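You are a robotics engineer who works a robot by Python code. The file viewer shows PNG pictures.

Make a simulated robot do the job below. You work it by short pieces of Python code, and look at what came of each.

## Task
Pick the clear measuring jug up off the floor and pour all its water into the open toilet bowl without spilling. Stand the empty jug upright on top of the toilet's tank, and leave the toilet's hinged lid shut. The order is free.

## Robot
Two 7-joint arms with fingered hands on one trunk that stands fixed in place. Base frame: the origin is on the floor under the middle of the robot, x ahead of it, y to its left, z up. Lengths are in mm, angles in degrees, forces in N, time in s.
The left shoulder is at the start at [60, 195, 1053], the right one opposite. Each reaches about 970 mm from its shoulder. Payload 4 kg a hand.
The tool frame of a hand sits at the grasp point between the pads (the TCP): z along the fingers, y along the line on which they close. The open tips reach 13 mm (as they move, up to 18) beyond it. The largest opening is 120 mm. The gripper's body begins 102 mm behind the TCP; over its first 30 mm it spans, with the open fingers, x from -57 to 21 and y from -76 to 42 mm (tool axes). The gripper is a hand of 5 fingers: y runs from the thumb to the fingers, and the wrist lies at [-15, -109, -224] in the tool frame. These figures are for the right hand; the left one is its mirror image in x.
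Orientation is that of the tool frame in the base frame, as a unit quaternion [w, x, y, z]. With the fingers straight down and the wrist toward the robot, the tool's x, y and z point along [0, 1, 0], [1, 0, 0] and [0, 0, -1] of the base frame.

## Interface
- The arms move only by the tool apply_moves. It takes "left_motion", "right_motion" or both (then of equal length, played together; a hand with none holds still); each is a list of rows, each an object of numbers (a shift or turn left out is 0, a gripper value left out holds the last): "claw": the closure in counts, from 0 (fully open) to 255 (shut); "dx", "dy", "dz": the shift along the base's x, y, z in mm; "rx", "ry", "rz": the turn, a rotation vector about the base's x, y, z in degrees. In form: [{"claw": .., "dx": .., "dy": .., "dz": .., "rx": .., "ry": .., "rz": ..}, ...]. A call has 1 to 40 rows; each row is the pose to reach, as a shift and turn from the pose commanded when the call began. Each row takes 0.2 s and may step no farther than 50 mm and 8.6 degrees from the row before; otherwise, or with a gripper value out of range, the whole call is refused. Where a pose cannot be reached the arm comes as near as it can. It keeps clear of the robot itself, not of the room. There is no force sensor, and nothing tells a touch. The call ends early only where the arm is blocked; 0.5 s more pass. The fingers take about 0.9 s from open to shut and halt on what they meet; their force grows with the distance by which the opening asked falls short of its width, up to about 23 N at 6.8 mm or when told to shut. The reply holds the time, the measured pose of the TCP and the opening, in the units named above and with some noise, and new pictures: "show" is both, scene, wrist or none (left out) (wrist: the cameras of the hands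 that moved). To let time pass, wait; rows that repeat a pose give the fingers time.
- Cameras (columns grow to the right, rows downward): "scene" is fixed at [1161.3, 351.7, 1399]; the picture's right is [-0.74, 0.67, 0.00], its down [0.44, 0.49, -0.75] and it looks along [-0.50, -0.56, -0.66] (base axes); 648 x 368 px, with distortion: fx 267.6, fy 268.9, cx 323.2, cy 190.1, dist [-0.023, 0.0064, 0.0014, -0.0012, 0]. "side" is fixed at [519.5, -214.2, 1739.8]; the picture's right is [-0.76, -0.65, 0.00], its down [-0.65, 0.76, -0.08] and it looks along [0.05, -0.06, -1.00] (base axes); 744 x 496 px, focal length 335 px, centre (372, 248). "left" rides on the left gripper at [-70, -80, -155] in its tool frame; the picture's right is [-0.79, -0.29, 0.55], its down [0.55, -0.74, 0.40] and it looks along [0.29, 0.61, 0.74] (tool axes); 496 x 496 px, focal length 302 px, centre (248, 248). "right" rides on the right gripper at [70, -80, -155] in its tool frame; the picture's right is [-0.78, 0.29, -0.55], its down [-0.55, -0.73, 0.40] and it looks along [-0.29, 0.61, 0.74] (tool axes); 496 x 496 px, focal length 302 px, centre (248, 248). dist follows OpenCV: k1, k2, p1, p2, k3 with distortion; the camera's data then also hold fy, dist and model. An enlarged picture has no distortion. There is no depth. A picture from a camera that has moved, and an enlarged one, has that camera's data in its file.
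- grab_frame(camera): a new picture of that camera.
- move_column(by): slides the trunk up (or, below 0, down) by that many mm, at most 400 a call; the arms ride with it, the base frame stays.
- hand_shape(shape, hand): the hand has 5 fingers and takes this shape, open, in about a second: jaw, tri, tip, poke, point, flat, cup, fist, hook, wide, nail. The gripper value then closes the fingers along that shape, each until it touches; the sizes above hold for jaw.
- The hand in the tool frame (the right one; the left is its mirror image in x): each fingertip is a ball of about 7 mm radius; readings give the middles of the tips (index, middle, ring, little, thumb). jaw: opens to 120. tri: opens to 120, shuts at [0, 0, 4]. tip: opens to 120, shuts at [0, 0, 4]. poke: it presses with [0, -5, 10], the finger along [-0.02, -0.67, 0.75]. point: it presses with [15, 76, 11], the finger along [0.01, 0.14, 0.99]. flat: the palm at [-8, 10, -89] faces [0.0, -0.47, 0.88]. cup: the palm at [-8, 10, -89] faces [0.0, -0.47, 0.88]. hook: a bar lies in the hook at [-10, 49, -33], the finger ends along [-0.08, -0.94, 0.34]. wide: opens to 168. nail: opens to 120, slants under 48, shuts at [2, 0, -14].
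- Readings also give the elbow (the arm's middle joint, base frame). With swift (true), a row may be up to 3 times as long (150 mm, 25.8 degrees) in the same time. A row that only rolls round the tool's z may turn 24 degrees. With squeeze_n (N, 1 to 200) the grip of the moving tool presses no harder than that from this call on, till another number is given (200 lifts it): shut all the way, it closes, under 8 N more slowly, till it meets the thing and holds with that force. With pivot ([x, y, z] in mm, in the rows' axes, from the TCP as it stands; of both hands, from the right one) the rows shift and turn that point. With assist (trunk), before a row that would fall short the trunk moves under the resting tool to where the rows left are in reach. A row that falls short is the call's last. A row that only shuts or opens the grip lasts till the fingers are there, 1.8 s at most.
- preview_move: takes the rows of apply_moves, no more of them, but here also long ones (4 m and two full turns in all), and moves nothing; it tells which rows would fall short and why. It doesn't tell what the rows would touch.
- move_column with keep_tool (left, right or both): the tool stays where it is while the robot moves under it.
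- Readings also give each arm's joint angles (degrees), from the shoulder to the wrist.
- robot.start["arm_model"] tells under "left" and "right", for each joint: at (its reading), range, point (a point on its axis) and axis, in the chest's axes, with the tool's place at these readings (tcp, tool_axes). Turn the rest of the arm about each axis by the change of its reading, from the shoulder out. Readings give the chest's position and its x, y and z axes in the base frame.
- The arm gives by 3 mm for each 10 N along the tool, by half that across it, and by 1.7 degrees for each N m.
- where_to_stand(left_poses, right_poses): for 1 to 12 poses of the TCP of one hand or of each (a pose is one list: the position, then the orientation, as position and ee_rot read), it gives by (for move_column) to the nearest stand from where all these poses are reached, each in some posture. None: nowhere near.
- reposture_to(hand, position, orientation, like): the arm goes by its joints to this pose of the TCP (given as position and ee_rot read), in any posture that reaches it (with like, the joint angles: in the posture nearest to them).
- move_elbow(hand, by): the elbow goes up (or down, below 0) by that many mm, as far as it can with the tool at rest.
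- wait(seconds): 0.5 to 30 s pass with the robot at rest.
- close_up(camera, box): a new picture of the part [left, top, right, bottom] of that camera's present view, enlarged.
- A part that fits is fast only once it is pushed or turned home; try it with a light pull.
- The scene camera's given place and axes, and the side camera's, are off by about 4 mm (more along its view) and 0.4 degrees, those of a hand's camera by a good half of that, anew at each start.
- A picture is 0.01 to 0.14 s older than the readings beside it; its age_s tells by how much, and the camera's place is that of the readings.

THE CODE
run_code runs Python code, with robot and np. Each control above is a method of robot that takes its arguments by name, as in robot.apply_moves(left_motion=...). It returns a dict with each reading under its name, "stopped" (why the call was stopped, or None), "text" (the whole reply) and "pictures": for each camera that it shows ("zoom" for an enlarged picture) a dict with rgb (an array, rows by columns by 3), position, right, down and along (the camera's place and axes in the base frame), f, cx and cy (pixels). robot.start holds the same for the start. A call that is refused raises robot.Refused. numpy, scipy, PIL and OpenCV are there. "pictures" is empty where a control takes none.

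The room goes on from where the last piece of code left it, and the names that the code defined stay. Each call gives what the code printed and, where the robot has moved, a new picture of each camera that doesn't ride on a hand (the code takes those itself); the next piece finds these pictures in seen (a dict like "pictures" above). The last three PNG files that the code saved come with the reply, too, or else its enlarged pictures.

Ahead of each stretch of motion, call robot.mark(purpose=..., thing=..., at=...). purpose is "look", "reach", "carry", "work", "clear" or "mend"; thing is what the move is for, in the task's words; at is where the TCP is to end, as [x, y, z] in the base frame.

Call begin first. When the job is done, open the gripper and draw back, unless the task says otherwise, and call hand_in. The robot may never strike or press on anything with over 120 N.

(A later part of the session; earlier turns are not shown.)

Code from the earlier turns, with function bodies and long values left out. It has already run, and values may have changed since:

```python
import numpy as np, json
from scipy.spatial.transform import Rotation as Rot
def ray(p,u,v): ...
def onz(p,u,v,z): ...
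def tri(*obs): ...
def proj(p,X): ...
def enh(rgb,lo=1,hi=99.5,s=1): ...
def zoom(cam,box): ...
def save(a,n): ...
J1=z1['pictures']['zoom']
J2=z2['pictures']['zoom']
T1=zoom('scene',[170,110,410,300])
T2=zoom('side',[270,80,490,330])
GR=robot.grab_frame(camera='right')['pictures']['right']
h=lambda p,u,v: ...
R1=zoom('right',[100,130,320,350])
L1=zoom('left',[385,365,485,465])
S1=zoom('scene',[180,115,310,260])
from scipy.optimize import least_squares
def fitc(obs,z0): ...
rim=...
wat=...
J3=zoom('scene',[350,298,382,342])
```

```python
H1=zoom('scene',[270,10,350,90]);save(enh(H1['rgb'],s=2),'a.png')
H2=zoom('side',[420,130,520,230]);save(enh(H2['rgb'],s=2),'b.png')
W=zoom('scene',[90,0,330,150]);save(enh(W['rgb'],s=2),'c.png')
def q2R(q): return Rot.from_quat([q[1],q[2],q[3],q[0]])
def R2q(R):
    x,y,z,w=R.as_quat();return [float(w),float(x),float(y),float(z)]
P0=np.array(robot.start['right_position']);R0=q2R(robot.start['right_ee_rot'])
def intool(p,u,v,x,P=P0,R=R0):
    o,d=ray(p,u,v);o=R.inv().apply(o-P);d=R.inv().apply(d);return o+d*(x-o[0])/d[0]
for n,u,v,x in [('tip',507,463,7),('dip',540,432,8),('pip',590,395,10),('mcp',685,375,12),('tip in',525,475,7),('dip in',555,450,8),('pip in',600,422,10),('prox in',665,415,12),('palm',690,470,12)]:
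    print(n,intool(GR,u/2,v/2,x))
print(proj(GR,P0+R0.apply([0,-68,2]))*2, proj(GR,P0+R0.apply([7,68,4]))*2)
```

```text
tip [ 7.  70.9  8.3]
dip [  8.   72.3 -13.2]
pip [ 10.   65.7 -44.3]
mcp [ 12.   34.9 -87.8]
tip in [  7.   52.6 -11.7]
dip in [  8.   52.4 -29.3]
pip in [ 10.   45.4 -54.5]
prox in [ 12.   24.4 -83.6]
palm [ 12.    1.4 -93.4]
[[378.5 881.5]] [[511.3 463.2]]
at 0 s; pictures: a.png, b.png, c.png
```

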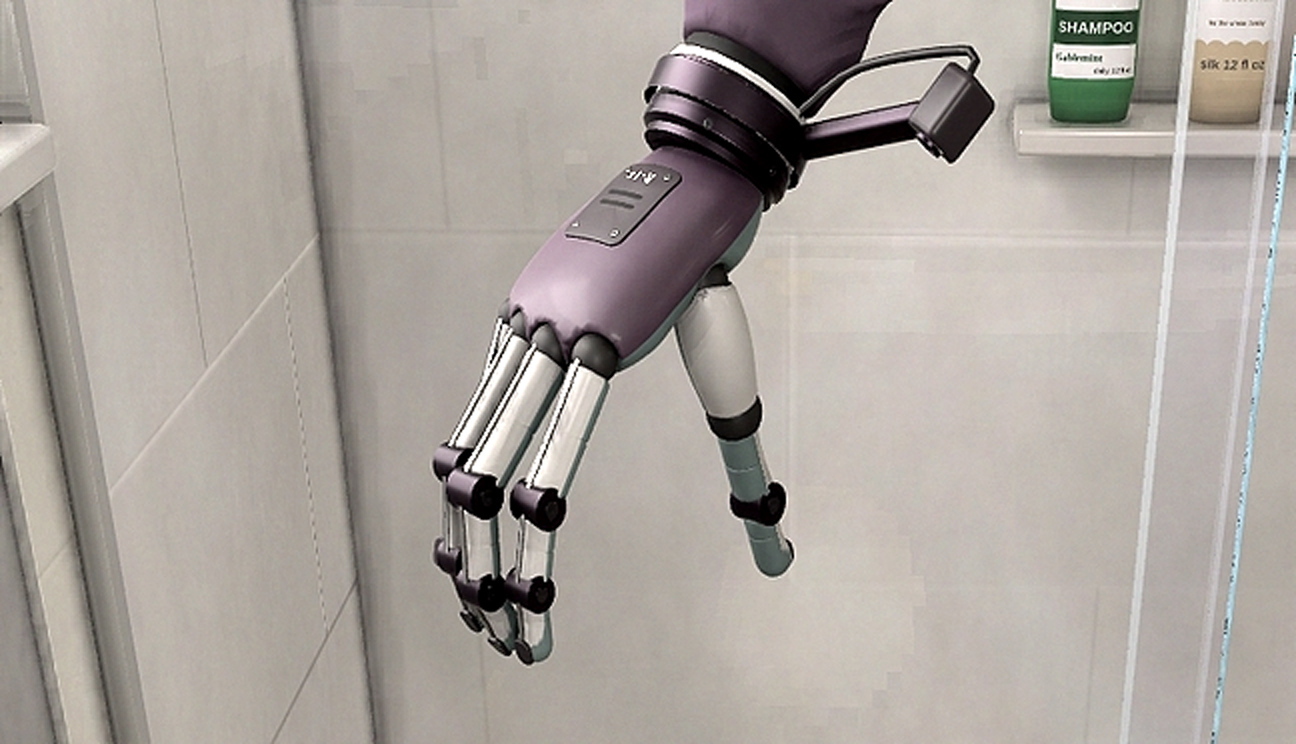

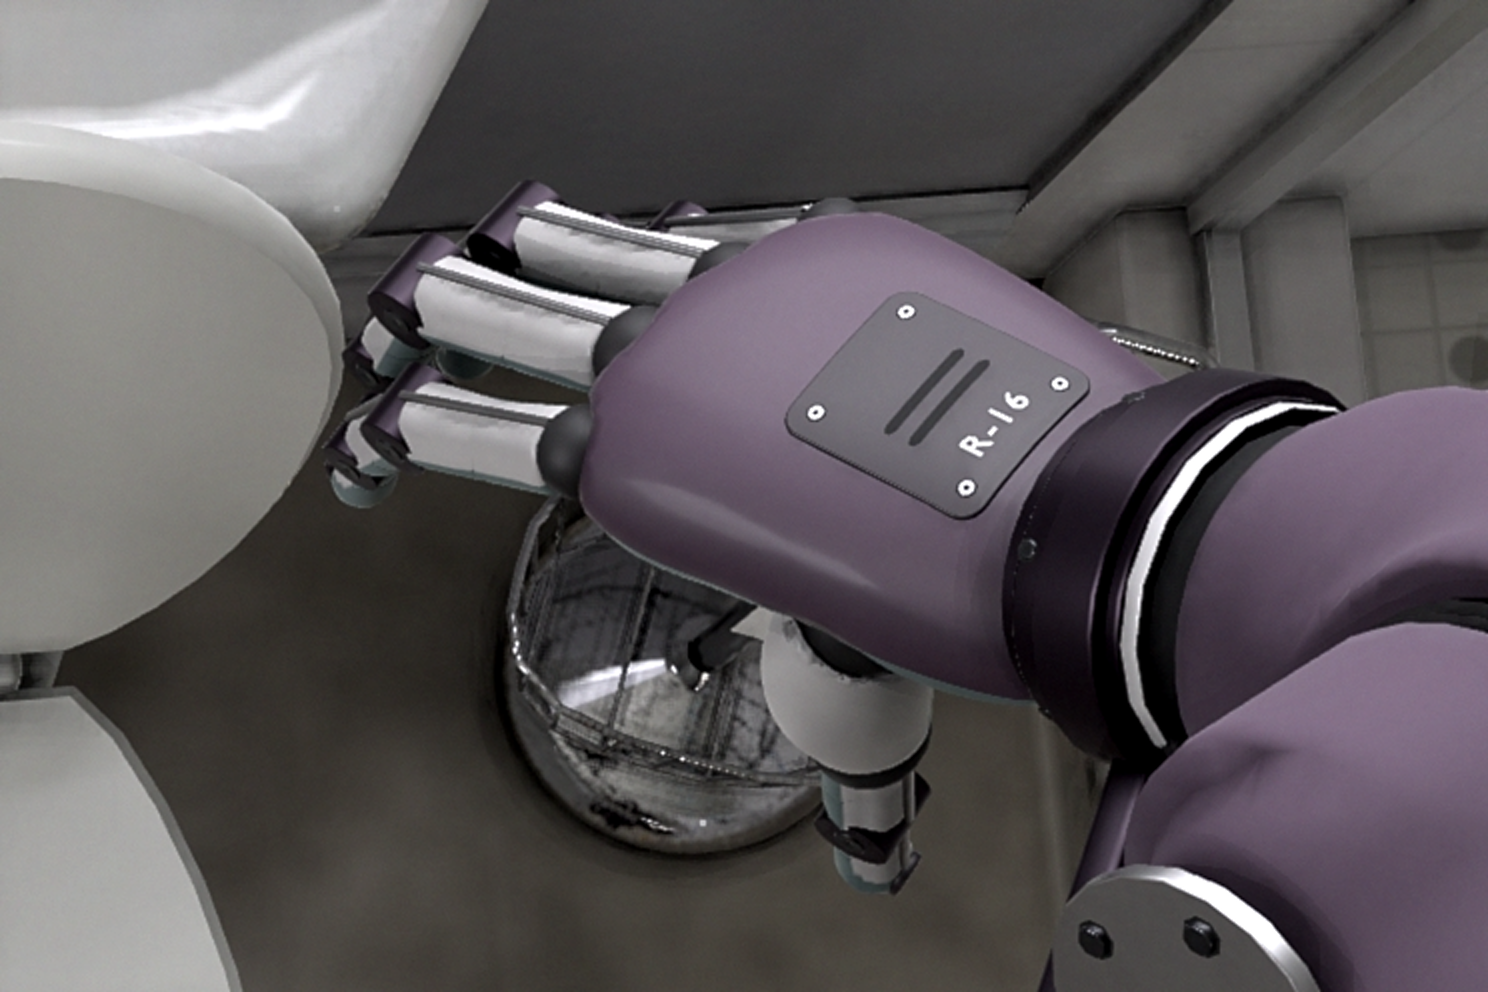

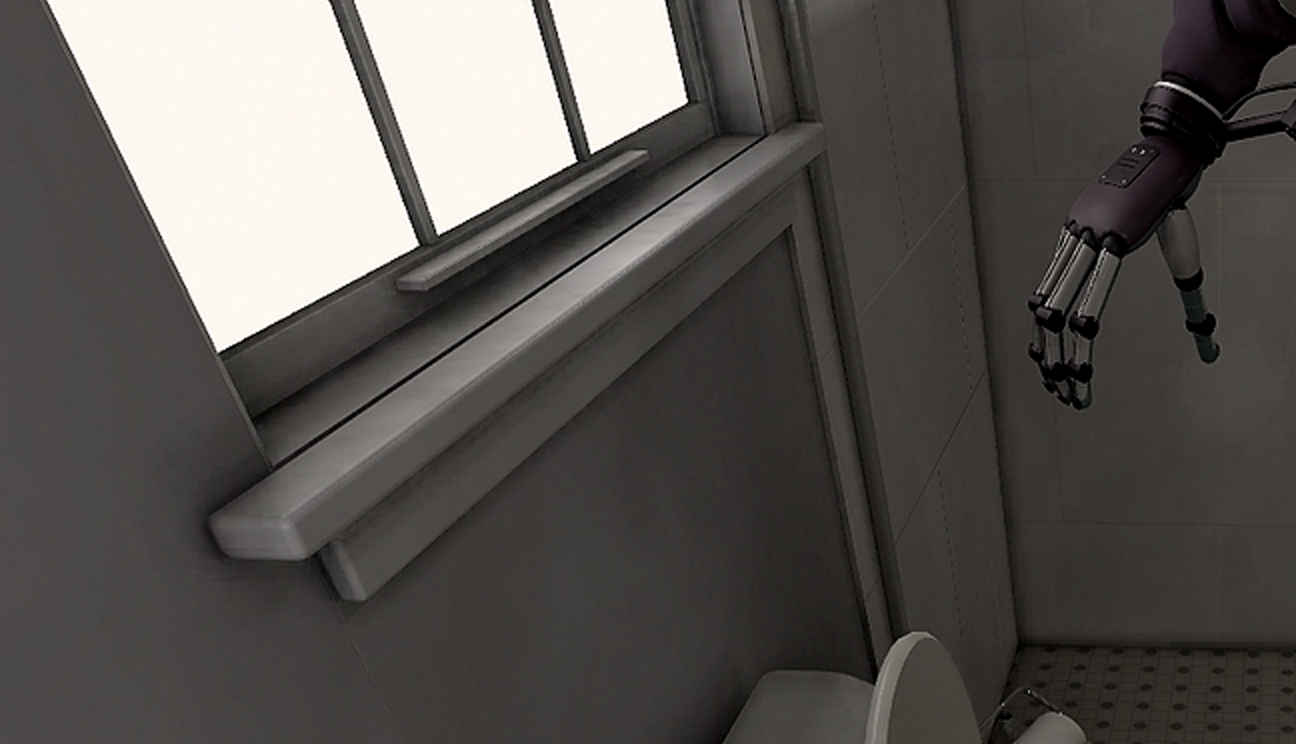

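```python
for n,u,v,x in [('i tip',537,648,7),('i dip',531,593,8),('i pip',538,507,10),('i mcp',594,355,12),('m dip',480,592,-11),('m pip',476,494,-11),('m mcp',540,342,-10),('t tip',773,558,0),('t ip',757,503,0),('t mcp',735,415,0),('t cmc',708,285,0)]:
    print(n,intool(H1,u/2,v/2,x))
for n,a,b in [('t ip',(757,503),(435,822)),('t mcp',(735,415),(545,735)),('t cmc',(708,285),(755,545))]:
    X,e=tri(h(H1,*a),h(GR,*b));print(n,R0.inv().apply(X-P0),e)
SD=robot.start['pictures']['side'];SC=robot.start['pictures']['scene']
print('sill',tri(h(W,295,520),(SD,222,13),h(GR,718,32)), tri(h(W,360,598),(SD,265,24),h(GR,687,85)))
# wall foot
wf=[onz(T2,u/2,v/2,0) for u,v in [(0,402),(500,366),(1205,305)]];print(wf)
d=wf[0]-wf[2];print(np.degrees(np.arctan2(d[1],d[0])))
a=onz(T2,403/2,98/2,737);b=onz(T2,1000/2,54/2,737);d=a-b;print(a,b,np.degrees(np.arctan2(d[1],d[0])))
a=onz(T2,617/2,490/2,411);b=onz(T2,833/2,474/2,411);d=a-b;print(a,b,np.degrees(np.arctan2(d[1],d[0])))
```

```text
i tip [ 7.  69.5  0.5]
i dip [  8.   71.5 -21.3]
i pip [ 10.   67.  -52.6]
i mcp [  12.    38.  -101.2]
m dip [-11.   82.3 -19.5]
m pip [-11.   80.6 -55.5]
m mcp [ -10.    46.3 -103.2]
t tip [  0.  -63.5  -4.4]
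t ip [  0.  -54.5 -28.2]
t mcp [  0.  -42.8 -64.1]
t cmc [   0.   -29.5 -113. ]
t ip [  3.1 -55.1 -27.4] [2.8, 2.8]
t mcp [  5.3 -41.3 -63.3] [3.1, 3.1]
t cmc [  11.1  -22.5 -112.2] [4.0, 4.0]
sill (array([1082. , -443.8, 1102.3]), [14.1, 29.0, 26.9]) (array([1056.9, -476.1, 1051.2]), [6.2, 6.7, 2.1])
[array([1559.,   33.,    0.]), array([1084.2, -437.7,    0. ]), array([  420.1, -1115.7,     0. ])]
45.246015568354295
[1044.  -454.8  737. ] [ 711.5 -786.4  737. ] 44.91979207302522
[ 776.  -365.5  411. ] [ 620.1 -520.5  411. ] 44.837304876229986
at 0 s; pictures: none, as the robot has not moved
```

```python
O=np.array([708.,-452.,0]);Lh=np.array([1,1,0])/2**.5;Fh=np.array([-1,1,0])/2**.5;Zh=np.array([0,0,1.])
def toT(X): X=np.array(X)-O;return np.array([X@Fh,X@Lh,X[...,2]]).T
def frT(f,l,z): return O+f*Fh+l*Lh+z*Zh
print('tank',[toT(onz(T2,u/2,v/2,735)) for u,v in [(397,110),(400,185),(440,255),(497,322),(940,293),(985,225),(1020,150),(1010,60),(700,76)]])
print('tank sc',[toT(onz(S1,u/2,v/2,735)) for u,v in [(380,465),(480,280),(585,108),(660,105),(665,410),(480,475)]])
print('hole',[toT(onz(T2,u/2,v/2,410)) for u,v in [(731,575),(745,883),(632,730),(852,730)]])
print('hole sc',[toT(onz(T1,u/2,v/2,410)) for u,v in [(700,440),(943,440),(820,506),(820,372)]])
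print('seat',[toT(onz(T2,u/2,v/2,408)) for u,v in [(752,947),(565,700),(918,700),(620,870),(870,870)]])
print('water',tri(h(T2,738,722),h(GR,10,690)))
# lid underside outline
lidobs={'T2':(T2,[(517,375),(535,335),(580,300),(650,276),(730,267),(810,273),(880,292),(925,325),(932,365),(900,415),(850,452),(570,455),(530,410)]),
'S1':(S1,[(750,70),(722,100),(710,170),(711,280),(725,400),(755,510),(790,595),(780,110),(810,190),(835,300),(848,420)]),
'R1':(R1,[(410,155),(470,170),(540,225),(600,310),(645,430),(660,560),(645,740),(600,850),(500,950),(380,990),(280,973),(300,203),(220,305),(160,420),(128,540)])}
def onlid(p,u,v,f0,al):
    o,d=ray(p,u/2,v/2);n=Fh*np.sin(al)-Zh*np.cos(al);p0=frT(f0,0,415)
    X=o+d*((p0-o)@n)/(d@n);e=Fh*np.cos(al)+Zh*np.sin(al)
    return np.array([(X-p0)@Lh,(X-p0)@e])
import matplotlib;matplotlib.use('Agg');import matplotlib.pyplot as plt
fig,ax=plt.subplots(2,3,figsize=(15,10))
for a_,(f0,al) in zip(ax.flat,[(0,92),(0,94),(0,96),(-8,90),(-8,92),(-8,94)]):
    for k,(p,pts) in lidobs.items():
        Q=np.array([onlid(p,u,v,f0,np.radians(al)) for u,v in pts]);a_.plot(Q[:,0],Q[:,1],'o',label=k)
    a_.set_title(str((f0,al)));a_.axis('equal');a_.grid()
plt.legend();plt.tight_layout();plt.savefig('a.png')
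```

```text
tank [array([-231.2,  241.3,  735. ]), array([-170.5,  242.6,  735. ]), array([-112. ,  214.9,  735. ]), array([-55.3, 174.2, 735. ]), array([ -51.6, -169.9,  735. ]), array([-103. , -209.8,  735. ]), array([-161. , -242.7,  735. ]), array([-234.5, -241.9,  735. ]), array([-240.4,    2.2,  735. ])]
tank sc [array([-246.4,  243. ,  735. ]), array([-254.1,   32.8,  735. ]), array([-252.6, -238.1,  735. ]), array([-183. , -247.2,  735. ]), array([-65.6, 177.7, 735. ]), array([-174.3,  249. ,  735. ])]
hole [array([108.6,   0.8, 410. ]), array([416.8,  11.2, 410. ]), array([256.8, 111.9, 410. ]), array([ 273.9, -107.6,  410. ])]
hole sc [array([104. ,  13.7, 410. ]), array([409.4,  -1.9, 410. ]), array([257. , 109.9, 410. ]), array([ 252.2, -115.7,  410. ])]
seat [array([480.1,   9.3, 408. ]), array([221.5, 176.9, 408. ]), array([ 249. , -176.5,  408. ]), array([394.6, 134.1, 408. ]), array([ 413.9, -113.7,  408. ])]
water (array([ 523.1, -268. ,  244.1]), [9.7, 9.7])
Traceback (most recent call last):
  File "code8", line 18, in <module>
    import matplotlib;matplotlib.use('Agg');import matplotlib.pyplot as plt
    ^^^^^^^^^^^^^^^^^
ModuleNotFoundError: No module named 'matplotlib'
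at 0 s; pictures: none, as the robot has not moved
```

```python
for f0,al in [(0,92),(0,94),(0,96),(-8,92),(-8,94)]:
    print(f0,al)
    for k,(p,pts) in lidobs.items():
        Q=np.array([onlid(p,u,v,f0,np.radians(al)) for u,v in pts]);print('  ',k,' '.join('(%d,%d)'%tuple(q) for q in Q))
```

```text
0 92
   T2 (161,323) (136,403) (98,460) (50,491) (-1,496) (-54,476) (-105,435) (-147,364) (-167,272) (-160,138) (-126,24) (145,90) (163,235)
   S1 (0,495) (72,512) (125,490) (170,433) (198,351) (195,238) (168,108) (-56,429) (-101,326) (-118,191) (-90,64)
   R1 (115,421) (87,451) (49,475) (8,487) (-34,487) (-72,472) (-121,433) (-148,389) (-168,304) (-166,195) (-140,93) (149,338) (156,243) (147,142) (115,55)
0 94
   T2 (164,294) (140,370) (101,424) (50,454) (-3,458) (-58,440) (-111,400) (-153,332) (-172,246) (-162,124) (-126,21) (146,81) (166,212)
   S1 (-52,467) (23,485) (82,463) (134,406) (171,326) (177,218) (159,98) (-103,402) (-137,301) (-140,175) (-97,58)
   R1 (129,403) (101,433) (61,458) (19,470) (-26,470) (-67,454) (-119,415) (-147,371) (-168,287) (-166,181) (-140,85) (162,321) (166,228) (152,131) (117,50)
0 96
   T2 (168,270) (143,342) (103,394) (51,422) (-4,427) (-61,409) (-115,370) (-158,306) (-177,225) (-164,112) (-126,19) (147,73) (168,193)
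   S1 (-98,443) (-20,460) (43,438) (102,383) (146,305) (161,202) (152,89) (-145,379) (-169,281) (-159,161) (-103,53)
   R1 (142,387) (113,417) (72,442) (28,455) (-19,454) (-62,439) (-117,399) (-146,355) (-168,272) (-166,170) (-140,79) (173,305) (174,215) (157,122) (119,46)
-8 92
   T2 (164,300) (138,382) (100,441) (50,472) (-2,477) (-56,457) (-108,414) (-151,342) (-172,247) (-164,111) (-129,-5) (148,62) (166,210)
   S1 (-26,481) (49,499) (104,476) (150,417) (179,333) (176,217) (148,83) (-83,414) (-129,307) (-147,169) (-118,38)
   R1 (123,410) (94,441) (55,466) (13,479) (-30,478) (-70,462) (-120,423) (-147,377) (-168,290) (-166,178) (-140,73) (158,325) (166,227) (156,123) (123,34)
-8 94
   T2 (167,273) (142,350) (102,406) (51,436) (-3,441) (-60,422) (-114,381) (-157,312) (-177,224) (-166,99) (-129,-4) (148,55) (168,189)
   S1 (-76,454) (2,472) (61,449) (115,391) (152,309) (159,199) (141,75) (-129,388) (-163,284) (-166,154) (-122,34)
   R1 (136,393) (108,424) (67,449) (23,462) (-23,461) (-65,445) (-117,406) (-146,360) (-168,274) (-166,166) (-139,67) (170,308) (174,213) (161,114) (125,31)
at 0 s; pictures: none, as the robot has not moved
```

```python
AM=robot.start['arm_model']
def fk(q,side='right',chest=np.array([1.8,0,1052.8])):
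    m=AM[side];T=np.eye(4);pts=[]
    for i in range(7):
        a=np.array(m['axis'][i]);a=a/np.linalg.norm(a);p=np.array(m['point'][i])
        pts.append(T[:3,:3]@p+T[:3,3]+chest)
        Ri=Rot.from_rotvec(a*np.radians(q[i]-m['at'][i])).as_matrix();Ti=np.eye(4);Ti[:3,:3]=Ri;Ti[:3,3]=p-Ri@p
        T=T@Ti
    return T[:3,:3]@np.array(m['tcp'])+T[:3,3]+chest,Rot.from_matrix(T[:3,:3]@np.array(m['tool_axes']).T),np.array(pts)
def ik(P,R,q0,side='right',cz=1052.8,w=0.02):
    rg=np.array(AM[side]['range']);q0=np.clip(np.array(q0,float),rg[:,0]+1,rg[:,1]-1)
    def f(q):
        p,r,_=fk(q,side,np.array([1.8,0,cz]));return np.r_[p-P,(r*R.inv()).as_rotvec()*300,w*(q-q0)]
    s=least_squares(f,q0,bounds=(rg[:,0],rg[:,1]));return s.x,np.linalg.norm(s.fun[:6])
def sideR(phi,p):
    phi,p=np.radians([phi,p]);z=np.array([np.cos(phi)*np.cos(p),np.sin(phi)*np.cos(p),-np.sin(p)]);y=np.array([np.sin(phi),-np.cos(phi),0])
    return Rot.from_matrix(np.stack([np.cross(y,z),y,z],1))
JC=np.array([622.,67.,0])
def graspP(phi,p,zg=78,JC=JC): return JC+[0,0,zg]-sideR(phi,p).apply([0,7,-22])
print('base',[tri(h(T1,*a),b) for a,b in [((1160,531),(SD,383.5,369.5)),((1084,479),(SD,401,348))]])
for z in [180,220,260]: print(z,[round(np.hypot(*onz(SD,u,v,z)[:2])) for u,v in [(420,316),(461,325),(386,329),(364,359),(361,398),(374,432)]])
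for phi in [0,10,20]:
  for p in [12,22,32]:
    R=sideR(phi,p);P=graspP(phi,p)
    r=robot.where_to_stand(right_poses=[list(map(float,P))+R2q(R)])
    q,e=ik(P,R,[30,50,0,60,0,30,60],cz=580);pts=fk(q,chest=np.array([1.8,0,580]))[2]
    print(phi,p,P,r.get('by'),'|',q,round(e,1),pts[3],pts[5])
print(r['text'])
```

```text
base [(array([217.3,  62.9, 268.9]), [2.5, 2.5]), (array([219.5, -55.7, 270.9]), [3.3, 3.3])]
180 [308, 307, 313, 313, 311, 322]
220 [314, 307, 319, 316, 307, 311]
260 [320, 307, 325, 319, 304, 301]
0 12 [643.5  74.   73.4] None | [-26.2 118.    8.4  41.8  59.4 -85.6  45.3] 30.0 [321.5   0.5 440.5] [413.8 163.2 138. ]
0 22 [642.4  74.   69.8] None | [-27.5 118.    6.7  37.9  68.  -80.6  36.2] 9.7 [318.7   5.3 442.2] [426.8 175.7 149.7]
0 32 [640.7  74.   66.3] None | [-17.6 116.8  26.8  40.2  51.3 -84.8  23.6] 0.0 [340.6 -28.9 439.9] [443.  182.6 172.1]
10 12 [642.   77.6  73.4] None | [-22.5 118.   10.5  47.   46.2 -84.9  47.8] 14.0 [329.  -14.1 435.5] [402.3 137.6 121.1]
10 22 [640.9  77.4  69.8] None | [-17.2 116.3  19.7  48.8  41.5 -84.4  36.6] 0.0 [343.4 -34.5 439.1] [412.3 147.4 139.6]
10 32 [639.2  77.1  66.3] None | [-17.3 111.2  18.8  52.7  50.4 -79.7  28.7] 0.0 [358.1 -39.6 466.4] [425.7 149.7 172.1]
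20 12 [639.8  80.9  73.4] None | [-14.4 117.9  16.3  53.7  26.4 -86.5  47.5] 0.0 [343.  -47.9 424.5] [394.2 107.1 105.3]
20 22 [638.8  80.6  69.8] None | [-16.3 111.9  14.2  59.4  36.3 -81.   41.6] 0.0 [358.4 -46.3 458.5] [401.5 109.7 139.6]
20 32 [637.1  80.   66.3] None | [-17.6 107.1  13.   62.3  45.8 -74.7  33.3] 0.0 [368.6 -46.1 487.4] [414.3 114.4 172.1]
by: None
at 0 s; pictures: scene, side
```

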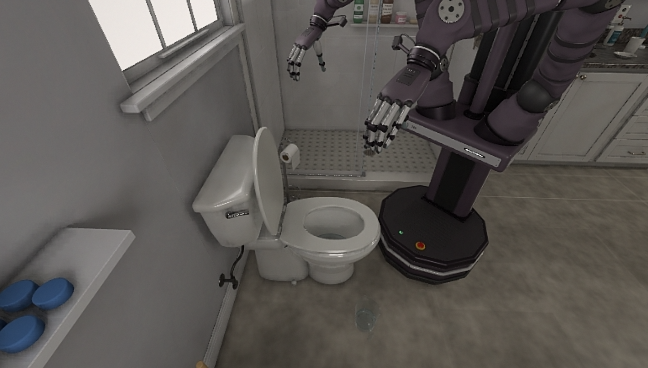

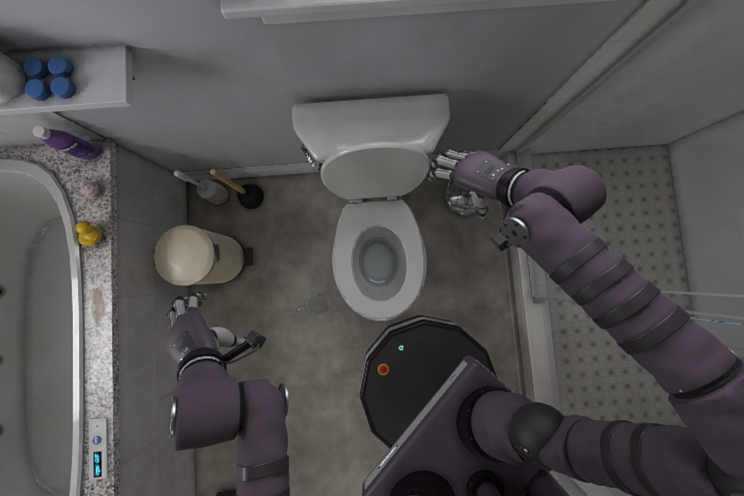

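```python
def sideRL(phi,p):
    phi,p=np.radians([phi,p]);z=np.array([np.cos(phi)*np.cos(p),np.sin(phi)*np.cos(p),-np.sin(p)]);y=np.array([-np.sin(phi),np.cos(phi),0])
    return Rot.from_matrix(np.stack([np.cross(y,z),y,z],1))
def wts(side,poses):
    r=robot.where_to_stand(**{side+'_poses':[list(map(float,P))+R2q(R) for P,R in poses]});return r.get('by')
for p in [30,40,50,60,75,90]:
    print('R',p,[(phi,wts('right',[(JC+[0,0,85]-sideR(phi,p).apply([0,7,-22]),sideR(phi,p))])) for phi in [-30,-10,10,30,53,80,110]])
for p in [5,15,25,35,50,70]:
    print('L',p,[(phi,wts('left',[(JC+[0,0,85]-sideRL(phi,p).apply([0,7,-22]),sideRL(phi,p))])) for phi in [-127,-100,-80,-60,-37,-15,0]])
```

```text
R 30 [(-30, None), (-10, None), (10, None), (30, -400.0), (53, -400.0), (80, -400.0), (110, None)]
R 40 [(-30, None), (-10, None), (10, -400.0), (30, -400.0), (53, -400.0), (80, -400.0), (110, -400.0)]
R 50 [(-30, None), (-10, None), (10, -400.0), (30, -400.0), (53, -400.0), (80, -400.0), (110, -400.0)]
R 60 [(-30, None), (-10, None), (10, None), (30, -400.0), (53, -400.0), (80, -400.0), (110, -400.0)]
R 75 [(-30, None), (-10, None), (10, None), (30, -400.0), (53, -400.0), (80, -400.0), (110, -400.0)]
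R 90 [(-30, None), (-10, None), (10, None), (30, None), (53, -400.0), (80, -400.0), (110, -400.0)]
L 5 [(-127, None), (-100, None), (-80, None), (-60, -400.0), (-37, None), (-15, None), (0, None)]
L 15 [(-127, None), (-100, None), (-80, -400.0), (-60, -400.0), (-37, -400.0), (-15, None), (0, None)]
L 25 [(-127, None), (-100, None), (-80, -400.0), (-60, -400.0), (-37, -400.0), (-15, -400.0), (0, -400.0)]
L 35 [(-127, None), (-100, -400.0), (-80, -400.0), (-60, -400.0), (-37, -400.0), (-15, -400.0), (0, -400.0)]
L 50 [(-127, None), (-100, -400.0), (-80, -400.0), (-60, -400.0), (-37, -400.0), (-15, -400.0), (0, -400.0)]
L 70 [(-127, -400.0), (-100, -400.0), (-80, -400.0), (-60, -400.0), (-37, -400.0), (-15, -400.0), (0, -400.0)]
at 0 s; pictures: scene, side
```

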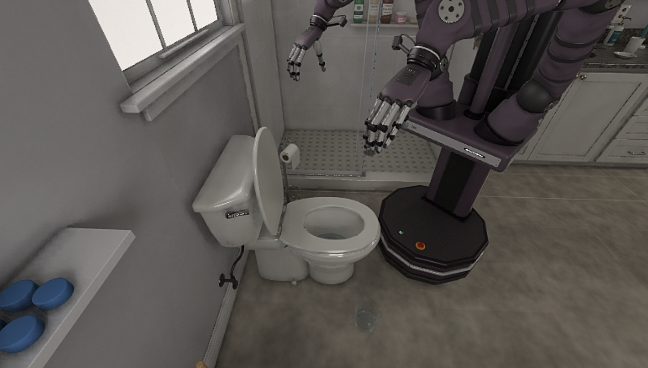

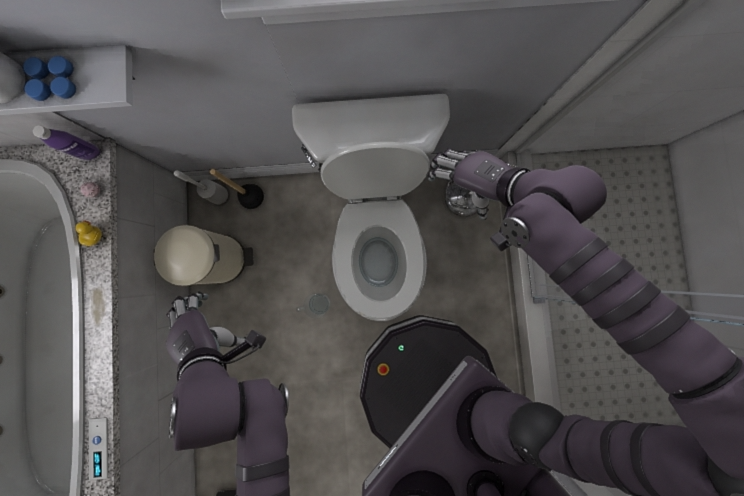

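```python
print('handle low end',tri(h(J3,698,705),h(L1,160,405),h(J2,505,583)))
hd=np.array([np.cos(np.radians(52)),np.sin(np.radians(52)),0]);hn=np.array([-hd[1],hd[0],0])
def onH(p,u,v,off,C):
    o,d=ray(p,u/2,v/2);X=o+d*((C+off*hn-o)@hn)/(d@hn);return np.array([(X-C)@hd,X[2]])
Csc=np.array([623.2,68,0])
print([onH(J3,*a,Csc) for a in [(690,412,-10),(712,520,-10),(697,595,-10),(664,692,-10),(780,598,10),(738,705,10)]])
print('paper',tri((SC,290,155),h(GR,405,940)))
for phi in [-25,-20,-10]:
  for p in [15,20,25]:
    R=sideRL(phi,p);P=JC+[0,0,78]-R.apply([0,7,-22])
    r=robot.where_to_stand(left_poses=[list(map(float,P))+R2q(R)])
    out=[]
    for cz in [653,580]:
        q,e=ik(P,R,[-20,80,0,70,-60,-40,-30],side='left',cz=cz);pts=fk(q,'left',np.array([1.8,0,cz]))[2]
        out.append((q.round(),round(e,1),pts[3].round(),pts[5].round()))
    print(phi,p,r['text'],out)
```

```text
handle low end (array([678.5, 145.5,  41.1]), [3.6, 4.5, 5.1])
[array([ 65.3, 164.8]), array([ 93.4, 166.4]), array([ 96.8, 125.9]), array([94. , 50.1]), array([102.6, 135.4]), array([98.6, 49.5])]
paper (array([ 429.2, -746.4,  517.6]), [1.6, 1.6])
-25 15 by: -400.0 [(array([ 13., 118.,  17.,  62.,  -3., -83.,  46.]), np.float64(0.2), array([349., 181., 449.]), array([393.,  46., 116.])), (array([ 37., 113.,  37.,  86., -26., -85.,  21.]), np.float64(0.0), array([324., 300., 368.]), array([393.,  46., 116.]))]
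-25 20 by: -400.0 [(array([ 28., 118.,  31.,  69., -18., -80.,  28.]), np.float64(0.0), array([330., 244., 429.]), array([397.,  44., 133.])), (array([ 36., 110.,  37.,  88., -20., -85.,  17.]), np.float64(0.0), array([333., 303., 381.]), array([397.,  44., 133.]))]
-25 25 by: -400.0 [(array([ 34., 118.,  37.,  73., -19., -77.,  18.]), np.float64(0.0), array([321., 267., 424.]), array([402.,  42., 150.])), (array([ 34., 108.,  38.,  89., -13., -84.,  14.]), np.float64(0.0), array([343., 303., 395.]), array([402.,  42., 150.]))]
-20 15 by: None [(array([  7., 118.,  13.,  59.,   9., -84.,  49.]), np.float64(5.9), array([353., 152., 459.]), array([396.,  29., 123.])), (array([ 36., 115.,  40.,  84., -24., -89.,  19.]), np.float64(0.0), array([321., 287., 359.]), array([396.,  26., 116.]))]
-20 20 by: -400.0 [(array([ 19., 118.,  27.,  64.,  -5., -83.,  34.]), np.float64(0.0), array([345., 204., 443.]), array([400.,  25., 133.])), (array([ 35., 113.,  40.,  86., -19., -88.,  16.]), np.float64(0.0), array([329., 291., 371.]), array([400.,  25., 133.]))]
-20 25 by: -400.0 [(array([ 27., 118.,  35.,  69., -11., -81.,  22.]), np.float64(0.0), array([334., 239., 433.]), array([405.,  23., 150.])), (array([ 34., 111.,  41.,  87., -12., -88.,  13.]), np.float64(0.0), array([339., 292., 384.]), array([405.,  23., 150.]))]
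-10 15 by: None [(array([  1., 118.,  13.,  55.,  24., -85.,  50.]), np.float64(18.3), array([354., 123., 470.]), array([405.,  -3., 137.])), (array([ 29., 118.,  42.,  77., -16., -97.,  22.]), np.float64(0.0), array([332., 247., 359.]), array([406., -12., 116.]))]
-10 20 by: -400.0 [(array([ -1., 118.,  13.,  54.,  28., -82.,  46.]), np.float64(7.0), array([354., 117., 472.]), array([410.,  -9., 141.])), (array([ 33., 118.,  46.,  80., -16., -95.,  15.]), np.float64(0.0), array([326., 261., 356.]), array([410., -13., 133.]))]
-10 25 by: -400.0 [(array([ 10., 118.,  26.,  57.,  14., -84.,  34.]), np.float64(0.1), array([354., 160., 459.]), array([416., -14., 150.])), (array([ 33., 116.,  47.,  81., -11., -94.,  11.]), np.float64(0.0), array([331., 266., 364.]), array([416., -14., 150.]))]
at 0 s; pictures: scene, side
```

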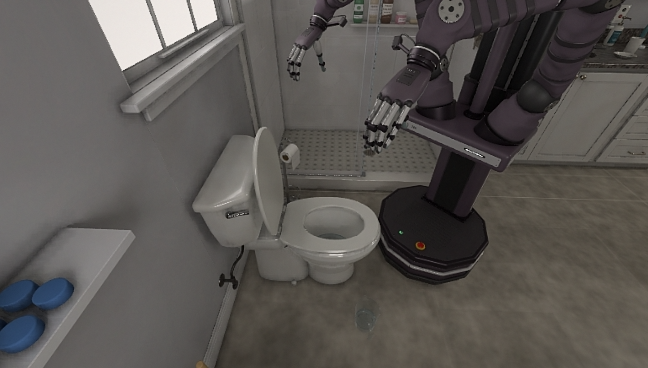

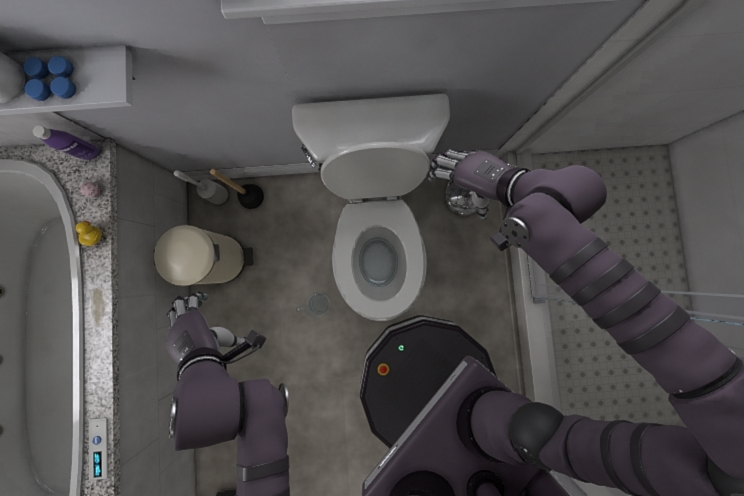

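```python
B1=zoom('scene',[370,170,500,295]);save(enh(B1['rgb'],s=2),'a.png')
B2=zoom('side',[345,300,445,440]);save(enh(B2['rgb'],s=2),'b.png')
SP=232.
def Rz(a): return Rot.from_euler('z',a,degrees=True)
phi,p,zg=-20,24,66
Rg=sideRL(phi,p);Pg=JC+[0,0,zg]-Rg.apply([0,7,-22])*[1,1,0]
def jug2tool(Pj,Rj): # Pj base centre, Rj rotation from the pose on the floor
    return Pj+Rj.apply(Pg-JC),Rj*Rg
def pourpose(lip,A,th,off=10):
    d0=SP+off; Ry=Rz(A-d0); ax=np.array([-np.sin(np.radians(A)),np.cos(np.radians(A)),0])
    Rj=Rot.from_rotvec(ax*np.radians(th))*Ry
    l0=np.array([70*np.cos(np.radians(SP)),70*np.sin(np.radians(SP)),147])
    Pj=lip-Rj.apply(l0);return Pj,Rj
for cz in [593,750,900]:
  for A in [170,200,225,245]:
    q=np.array([-20,50,0,100,-40,-30,30.]);s=''
    for th in [0,40,70,90,112]:
        Pj,Rj=pourpose(frT(262,10,600-th*0.5),A,th);P,R=jug2tool(Pj,Rj)
        q,e=ik(P,R,q,'left',cz);pts=fk(q,'left',np.array([1.8,0,cz]))[2]
        if th in(0,70,112): s+=f' | {q.round().astype(int)} e{e:.0f} el{toT(pts[3]).round().astype(int)} w{toT(pts[5]).round().astype(int)}'
    print(cz,A,s)
```

```text
593 170  | [-31  50  11 101  -4 -26  52] e0 el[685 119 834] w[413 100 596] | [-31  66   2  93 -31 -86  25] e0 el[624 113 759] w[371 129 496] | [ -34   74   -8   81  -48 -112    4] e0 el[598  93 719] w[329 159 479]
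593 200  | [-37  50  12 100  47 -45  22] e0 el[682  89 844] w[438  12 596] | [-49  64  -9  99   9 -94  13] e0 el[622  23 790] w[416  59 496] | [ -54   73  -24   95   -9 -115   -7] e0 el[600 -10 754] w[394 105 479]
593 225  | [-31  57  29  94  61 -77  13] e0 el[654 106 807] w[422 -62 596] | [ -49   64   -1   97   29 -103   -6] e0 el[623  14 792] w[422 -11 496] | [ -61   71  -22   99   13 -112  -23] e0 el[613 -52 770] w[422  40 478]
593 245  | [-31  67  37  84  65 -99  13] e0 el[621  95 765] w[ 388 -113  596] | [ -50   67    5   90   41 -114  -21] e0 el[613   5 778] w[405 -65 496] | [ -62   70  -15   97   25 -112  -41] e0 el[618 -60 776] w[423 -16 478]
750 170  | [-22  69  15  97 -11 -38  47] e0 el[627 154 885] w[413 100 596] | [-24  86   4  81 -39 -92  21] e0 el[587 126 791] w[371 129 496] | [ -26   94   -5   66  -56 -115   -2] e0 el[578 105 743] w[329 159 479]
750 200  | [-28  70  17  97  29 -59  31] e0 el[613 116 891] w[438  12 596] | [ -43   86   -8   87    7 -103   15] e0 el[570  26 821] w[416  59 496] | [ -62  109  -46   73   29 -115   13] e0 el[576 -93 715] w[394 105 479]
750 225  | [-27  77  28  90  46 -82  24] e0 el[596 112 854] w[422 -62 596] | [ -46   87   -3   85   29 -110    1] e0 el[569   1 822] w[422 -11 496] | [ -63   99  -31   82   31 -115  -12] e0 el[576 -99 770] w[422  40 479]
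750 245  | [ -26   86   38   80   51 -101   22] e0 el[581  99 809] w[ 388 -113  596] | [ -51   90   -3   77   48 -115   -9] e0 el[569 -34 811] w[405 -65 496] | [ -65   97  -24   80   41 -114  -30] e0 el[ 581 -109  785] w[423 -16 478]
900 170  | [-15  90  16  84 -22 -43  45] e0 el[602 164 901] w[413 100 596] | [-18 111   6  52 -48 -90  24] e0 el[599 105 782] w[371 129 496] | [ -13  118    9   38  -76 -107    0] e19 el[618 104 740] w[348 156 495]
900 200  | [-19  92  21  84  13 -64  31] e0 el[588 134 900] w[438  12 596] | [ -32  108   -3   64   -4 -104   10] e0 el[573  45 822] w[416  59 496] | [ -23  112   -1   58  -44 -115  -27] e0 el[591  83 787] w[394 105 478]
900 225  | [-19  99  31  77  28 -85  25] e0 el[583 114 864] w[422 -62 596] | [ -37  110    3   62   17 -112   -3] e0 el[571  15 822] w[422 -11 496] | [ -52  118  -26   58   25 -115  -20] e10 el[583 -58 794] w[422  39 488]
900 245  | [ -21  108   41   65   33 -100   22] e0 el[581  85 824] w[ 388 -113  596] | [ -45  114    0   51   40 -115  -10] e0 el[575 -32 808] w[405 -65 496] | [ -56  118  -22   56   37 -115  -35] e6 el[587 -81 798] w[424 -17 486]
at 0 s; pictures: a.png, b.png
```

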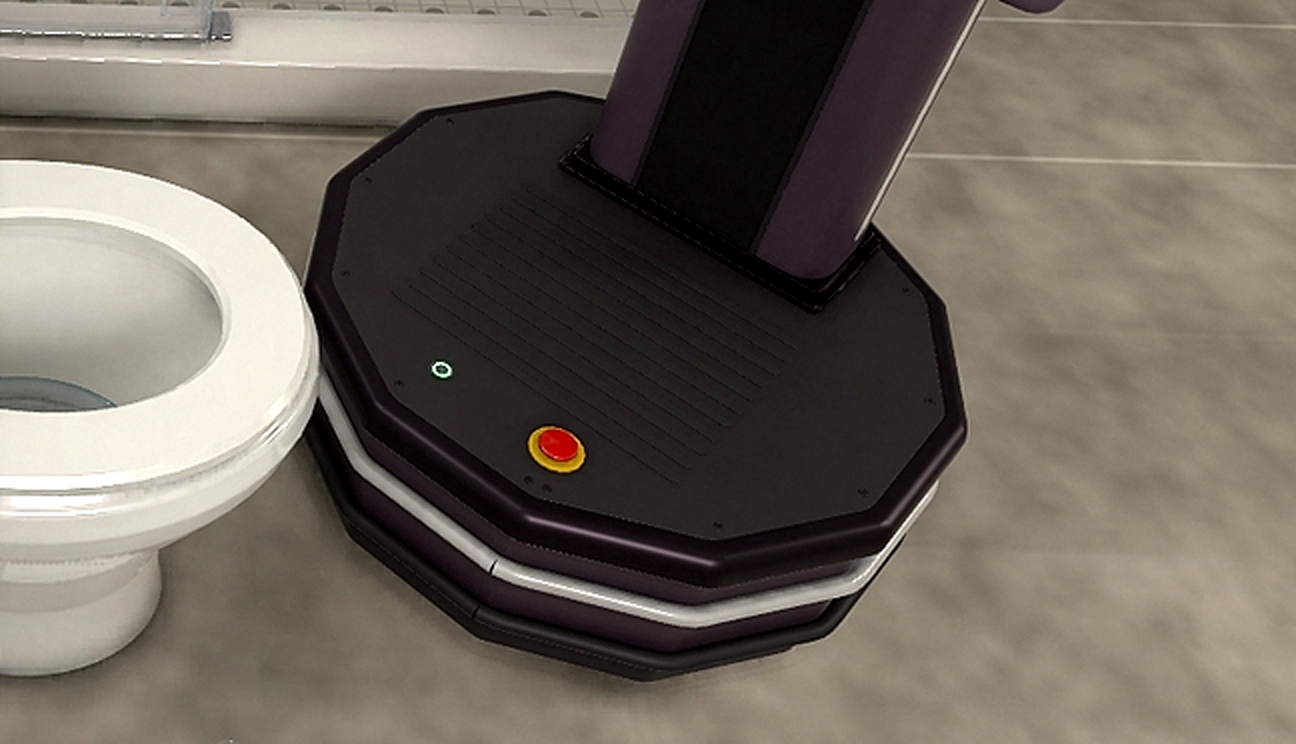

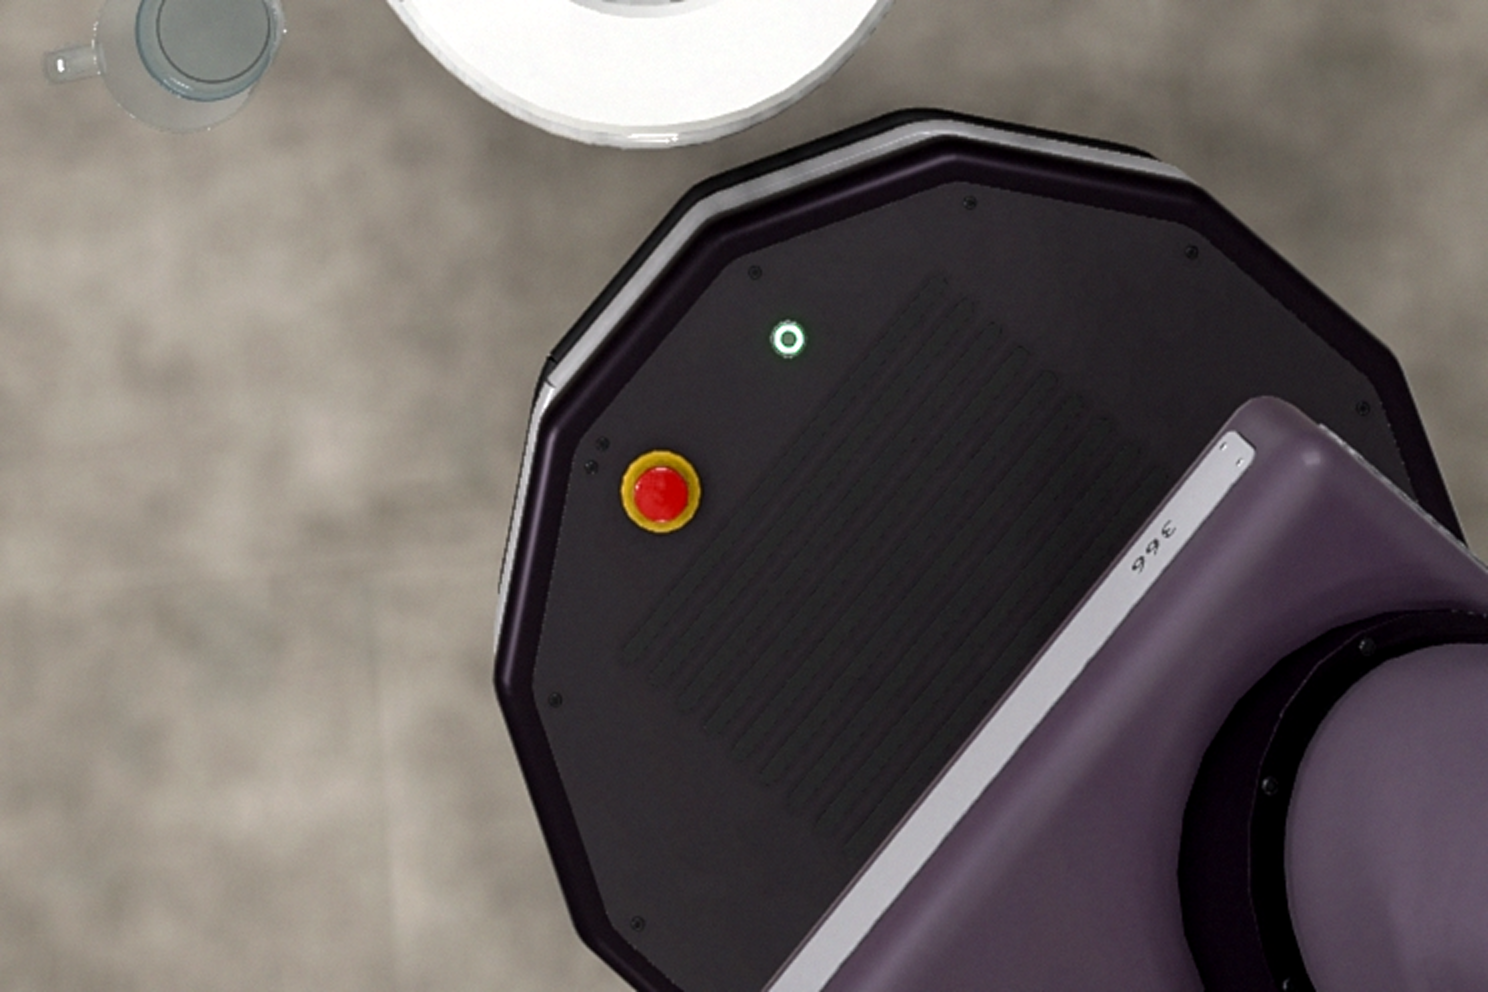

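```python
from scipy.spatial.transform import Slerp
cmd={s:(np.array(robot.start[s+'_position'],float),q2R(robot.start[s+'_ee_rot'])) for s in ['left','right']}
def rows(side,poses,claws=None,dz=0):
    P0,R0=cmd[side];out=[]
    for i,(P,R) in enumerate(poses):
        d=np.array(P)-P0;rv=(R*R0.inv()).as_rotvec(degrees=True)
        r=dict(dx=float(d[0]),dy=float(d[1]),dz=float(d[2]+dz),rx=float(rv[0]),ry=float(rv[1]),rz=float(rv[2]))
        if claws is not None and claws[i] is not None: r['claw']=int(round(claws[i]))
        out.append(r)
    return out
def prev(side,poses,dz=0):
    r=robot.preview_move(**{side+'_motion':rows(side,poses,dz=dz)});return r
for A in [140,160,180,200,225]:
    ps=[(Pg+[0,0,150],Rg),(Pg,Rg),(Pg+[0,0,480],Rg)]
    for th in [0,20,40,55,70,80,90,100,106,112]:
        ps.append(jug2tool(*pourpose(frT(262,10,600-th*0.5),A,th)))
    r=prev('left',ps,dz=460);print(A,r['text'])
print(r.keys())
```

```text
140 every row is in reach
left fingertips at the last pose, as now bent (base frame): [[526.0, -296.0, 1157.0], [541.0, -301.0, 1162.0], [559.0, -300.0, 1167.0], [578.0, -287.0, 1167.0], [558.0, -341.0, 1035.0]]
160 every row is in reach
left fingertips at the last pose, as now bent (base frame): [[539.0, -295.0, 1157.0], [555.0, -294.0, 1162.0], [571.0, -287.0, 1167.0], [585.0, -268.0, 1167.0], [585.0, -326.0, 1035.0]]
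180 every row is in reach
left fingertips at the last pose, as now bent (base frame): [[551.0, -289.0, 1157.0], [565.0, -282.0, 1162.0], [578.0, -271.0, 1167.0], [585.0, -248.0, 1167.0], [605.0, -303.0, 1035.0]]
200 every row is in reach
left fingertips at the last pose, as now bent (base frame): [[560.0, -280.0, 1157.0], [571.0, -268.0, 1162.0], [579.0, -253.0, 1167.0], [578.0, -230.0, 1167.0], [615.0, -274.0, 1035.0]]
225 every row is in reach
left fingertips at the last pose, as now bent (base frame): [[566.0, -264.0, 1157.0], [571.0, -249.0, 1162.0], [572.0, -232.0, 1167.0], [561.0, -211.0, 1167.0], [613.0, -236.0, 1035.0]]
dict_keys(['stopped', 'text', 'every row is in reach', 'left fingertips at the last pose, as now bent (base frame)', 'pictures'])
at 0 s; pictures: scene, side
```

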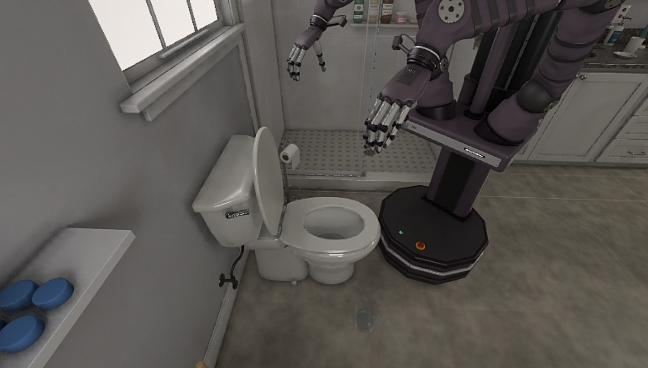

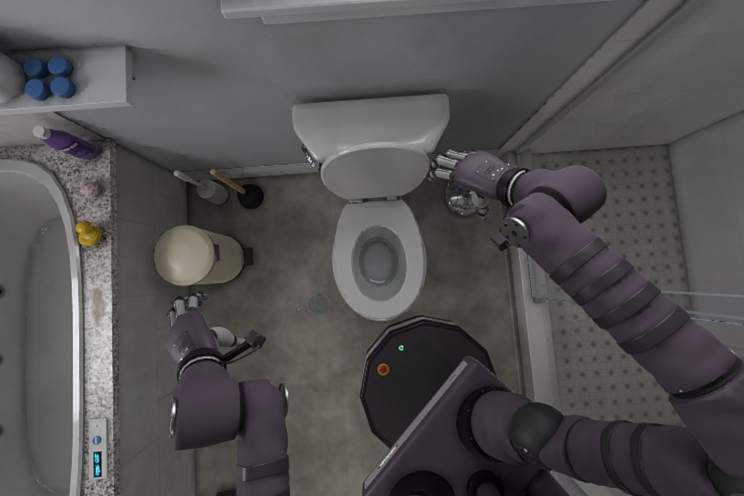

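```python
def topR(az,roll=0):
    y=np.array([np.cos(np.radians(az)),np.sin(np.radians(az)),0]);z=np.array([0,0,-1.]);R=Rot.from_matrix(np.stack([np.cross(y,z),y,z],1))
    return R*Rot.from_euler('x',roll,degrees=True)
for l in [-100,-50,0]:
    P=frT(-150,l,875);print(l,P,[(az,wts('right',[(P,topR(az)),(P+[0,0,60],topR(az))])) for az in [-90,-60,-45,-25,0,30]])
for l in [-100,-50,0]:
    print(l,[(phi,wts('right',[(frT(-150,l,830)+sideR(phi,20).apply([0,-7,22]),sideR(phi,20))])) for phi in [-30,-10,10,30,50]])
print('lid top',wts('right',[(frT(-37,0,870),topR(-45))]),wts('right',[(frT(-37,0,870),topR(-45,-20))]))
print(topR(-45,-20).apply([0,0,1]))
```

```text
-100 [ 743.4 -628.8  875. ] [(-90, None), (-60, None), (-45, None), (-25, None), (0, None), (30, None)]
-50 [ 778.7 -593.4  875. ] [(-90, None), (-60, None), (-45, None), (-25, None), (0, None), (30, None)]
0 [ 814.1 -558.1  875. ] [(-90, None), (-60, None), (-45, None), (-25, None), (0, None), (30, None)]
-100 [(-30, -100.0), (-10, -100.0), (10, -100.0), (30, -100.0), (50, None)]
-50 [(-30, -100.0), (-10, -100.0), (10, -100.0), (30, -100.0), (50, None)]
0 [(-30, -100.0), (-10, -100.0), (10, -100.0), (30, -100.0), (50, None)]
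lid top 0.0 0.0
[ 0.2 -0.2 -0.9]
at 0 s; pictures: scene, side
```

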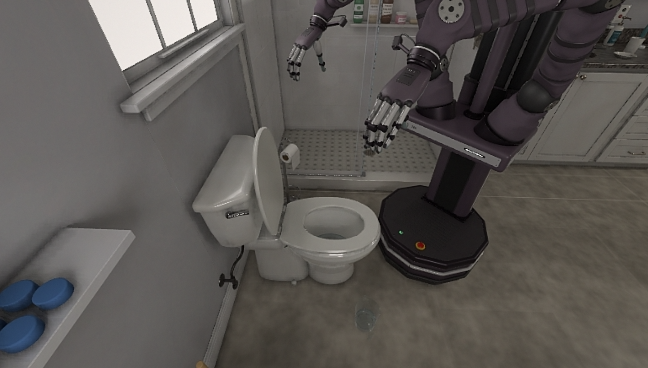

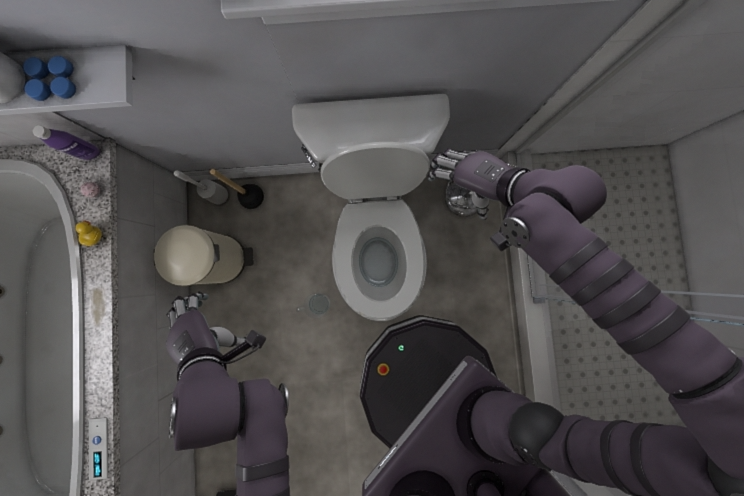

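```python
for roll in [-10,-15,-25]:
  for l in [-110,-60,0]:
    P=frT(-150,l,870);print(roll,l,[(az,wts('right',[(P,topR(az,roll)),(P+[0,0,50],topR(az,roll))])) for az in [-75,-55,-35,-15,5]])
```

```text
-10 -110 [(-75, None), (-55, 0.0), (-35, 0.0), (-15, 0.0), (5, None)]
-10 -60 [(-75, None), (-55, 0.0), (-35, 0.0), (-15, None), (5, None)]
-10 0 [(-75, None), (-55, None), (-35, None), (-15, None), (5, None)]
-15 -110 [(-75, 0.0), (-55, 0.0), (-35, 0.0), (-15, 0.0), (5, None)]
-15 -60 [(-75, None), (-55, 0.0), (-35, 0.0), (-15, 0.0), (5, None)]
-15 0 [(-75, None), (-55, None), (-35, 0.0), (-15, 0.0), (5, None)]
-25 -110 [(-75, 0.0), (-55, 0.0), (-35, 0.0), (-15, 0.0), (5, 0.0)]
-25 -60 [(-75, 0.0), (-55, 0.0), (-35, 0.0), (-15, 0.0), (5, 0.0)]
-25 0 [(-75, None), (-55, 0.0), (-35, 0.0), (-15, 0.0), (5, None)]
at 0 s; pictures: scene, side
```

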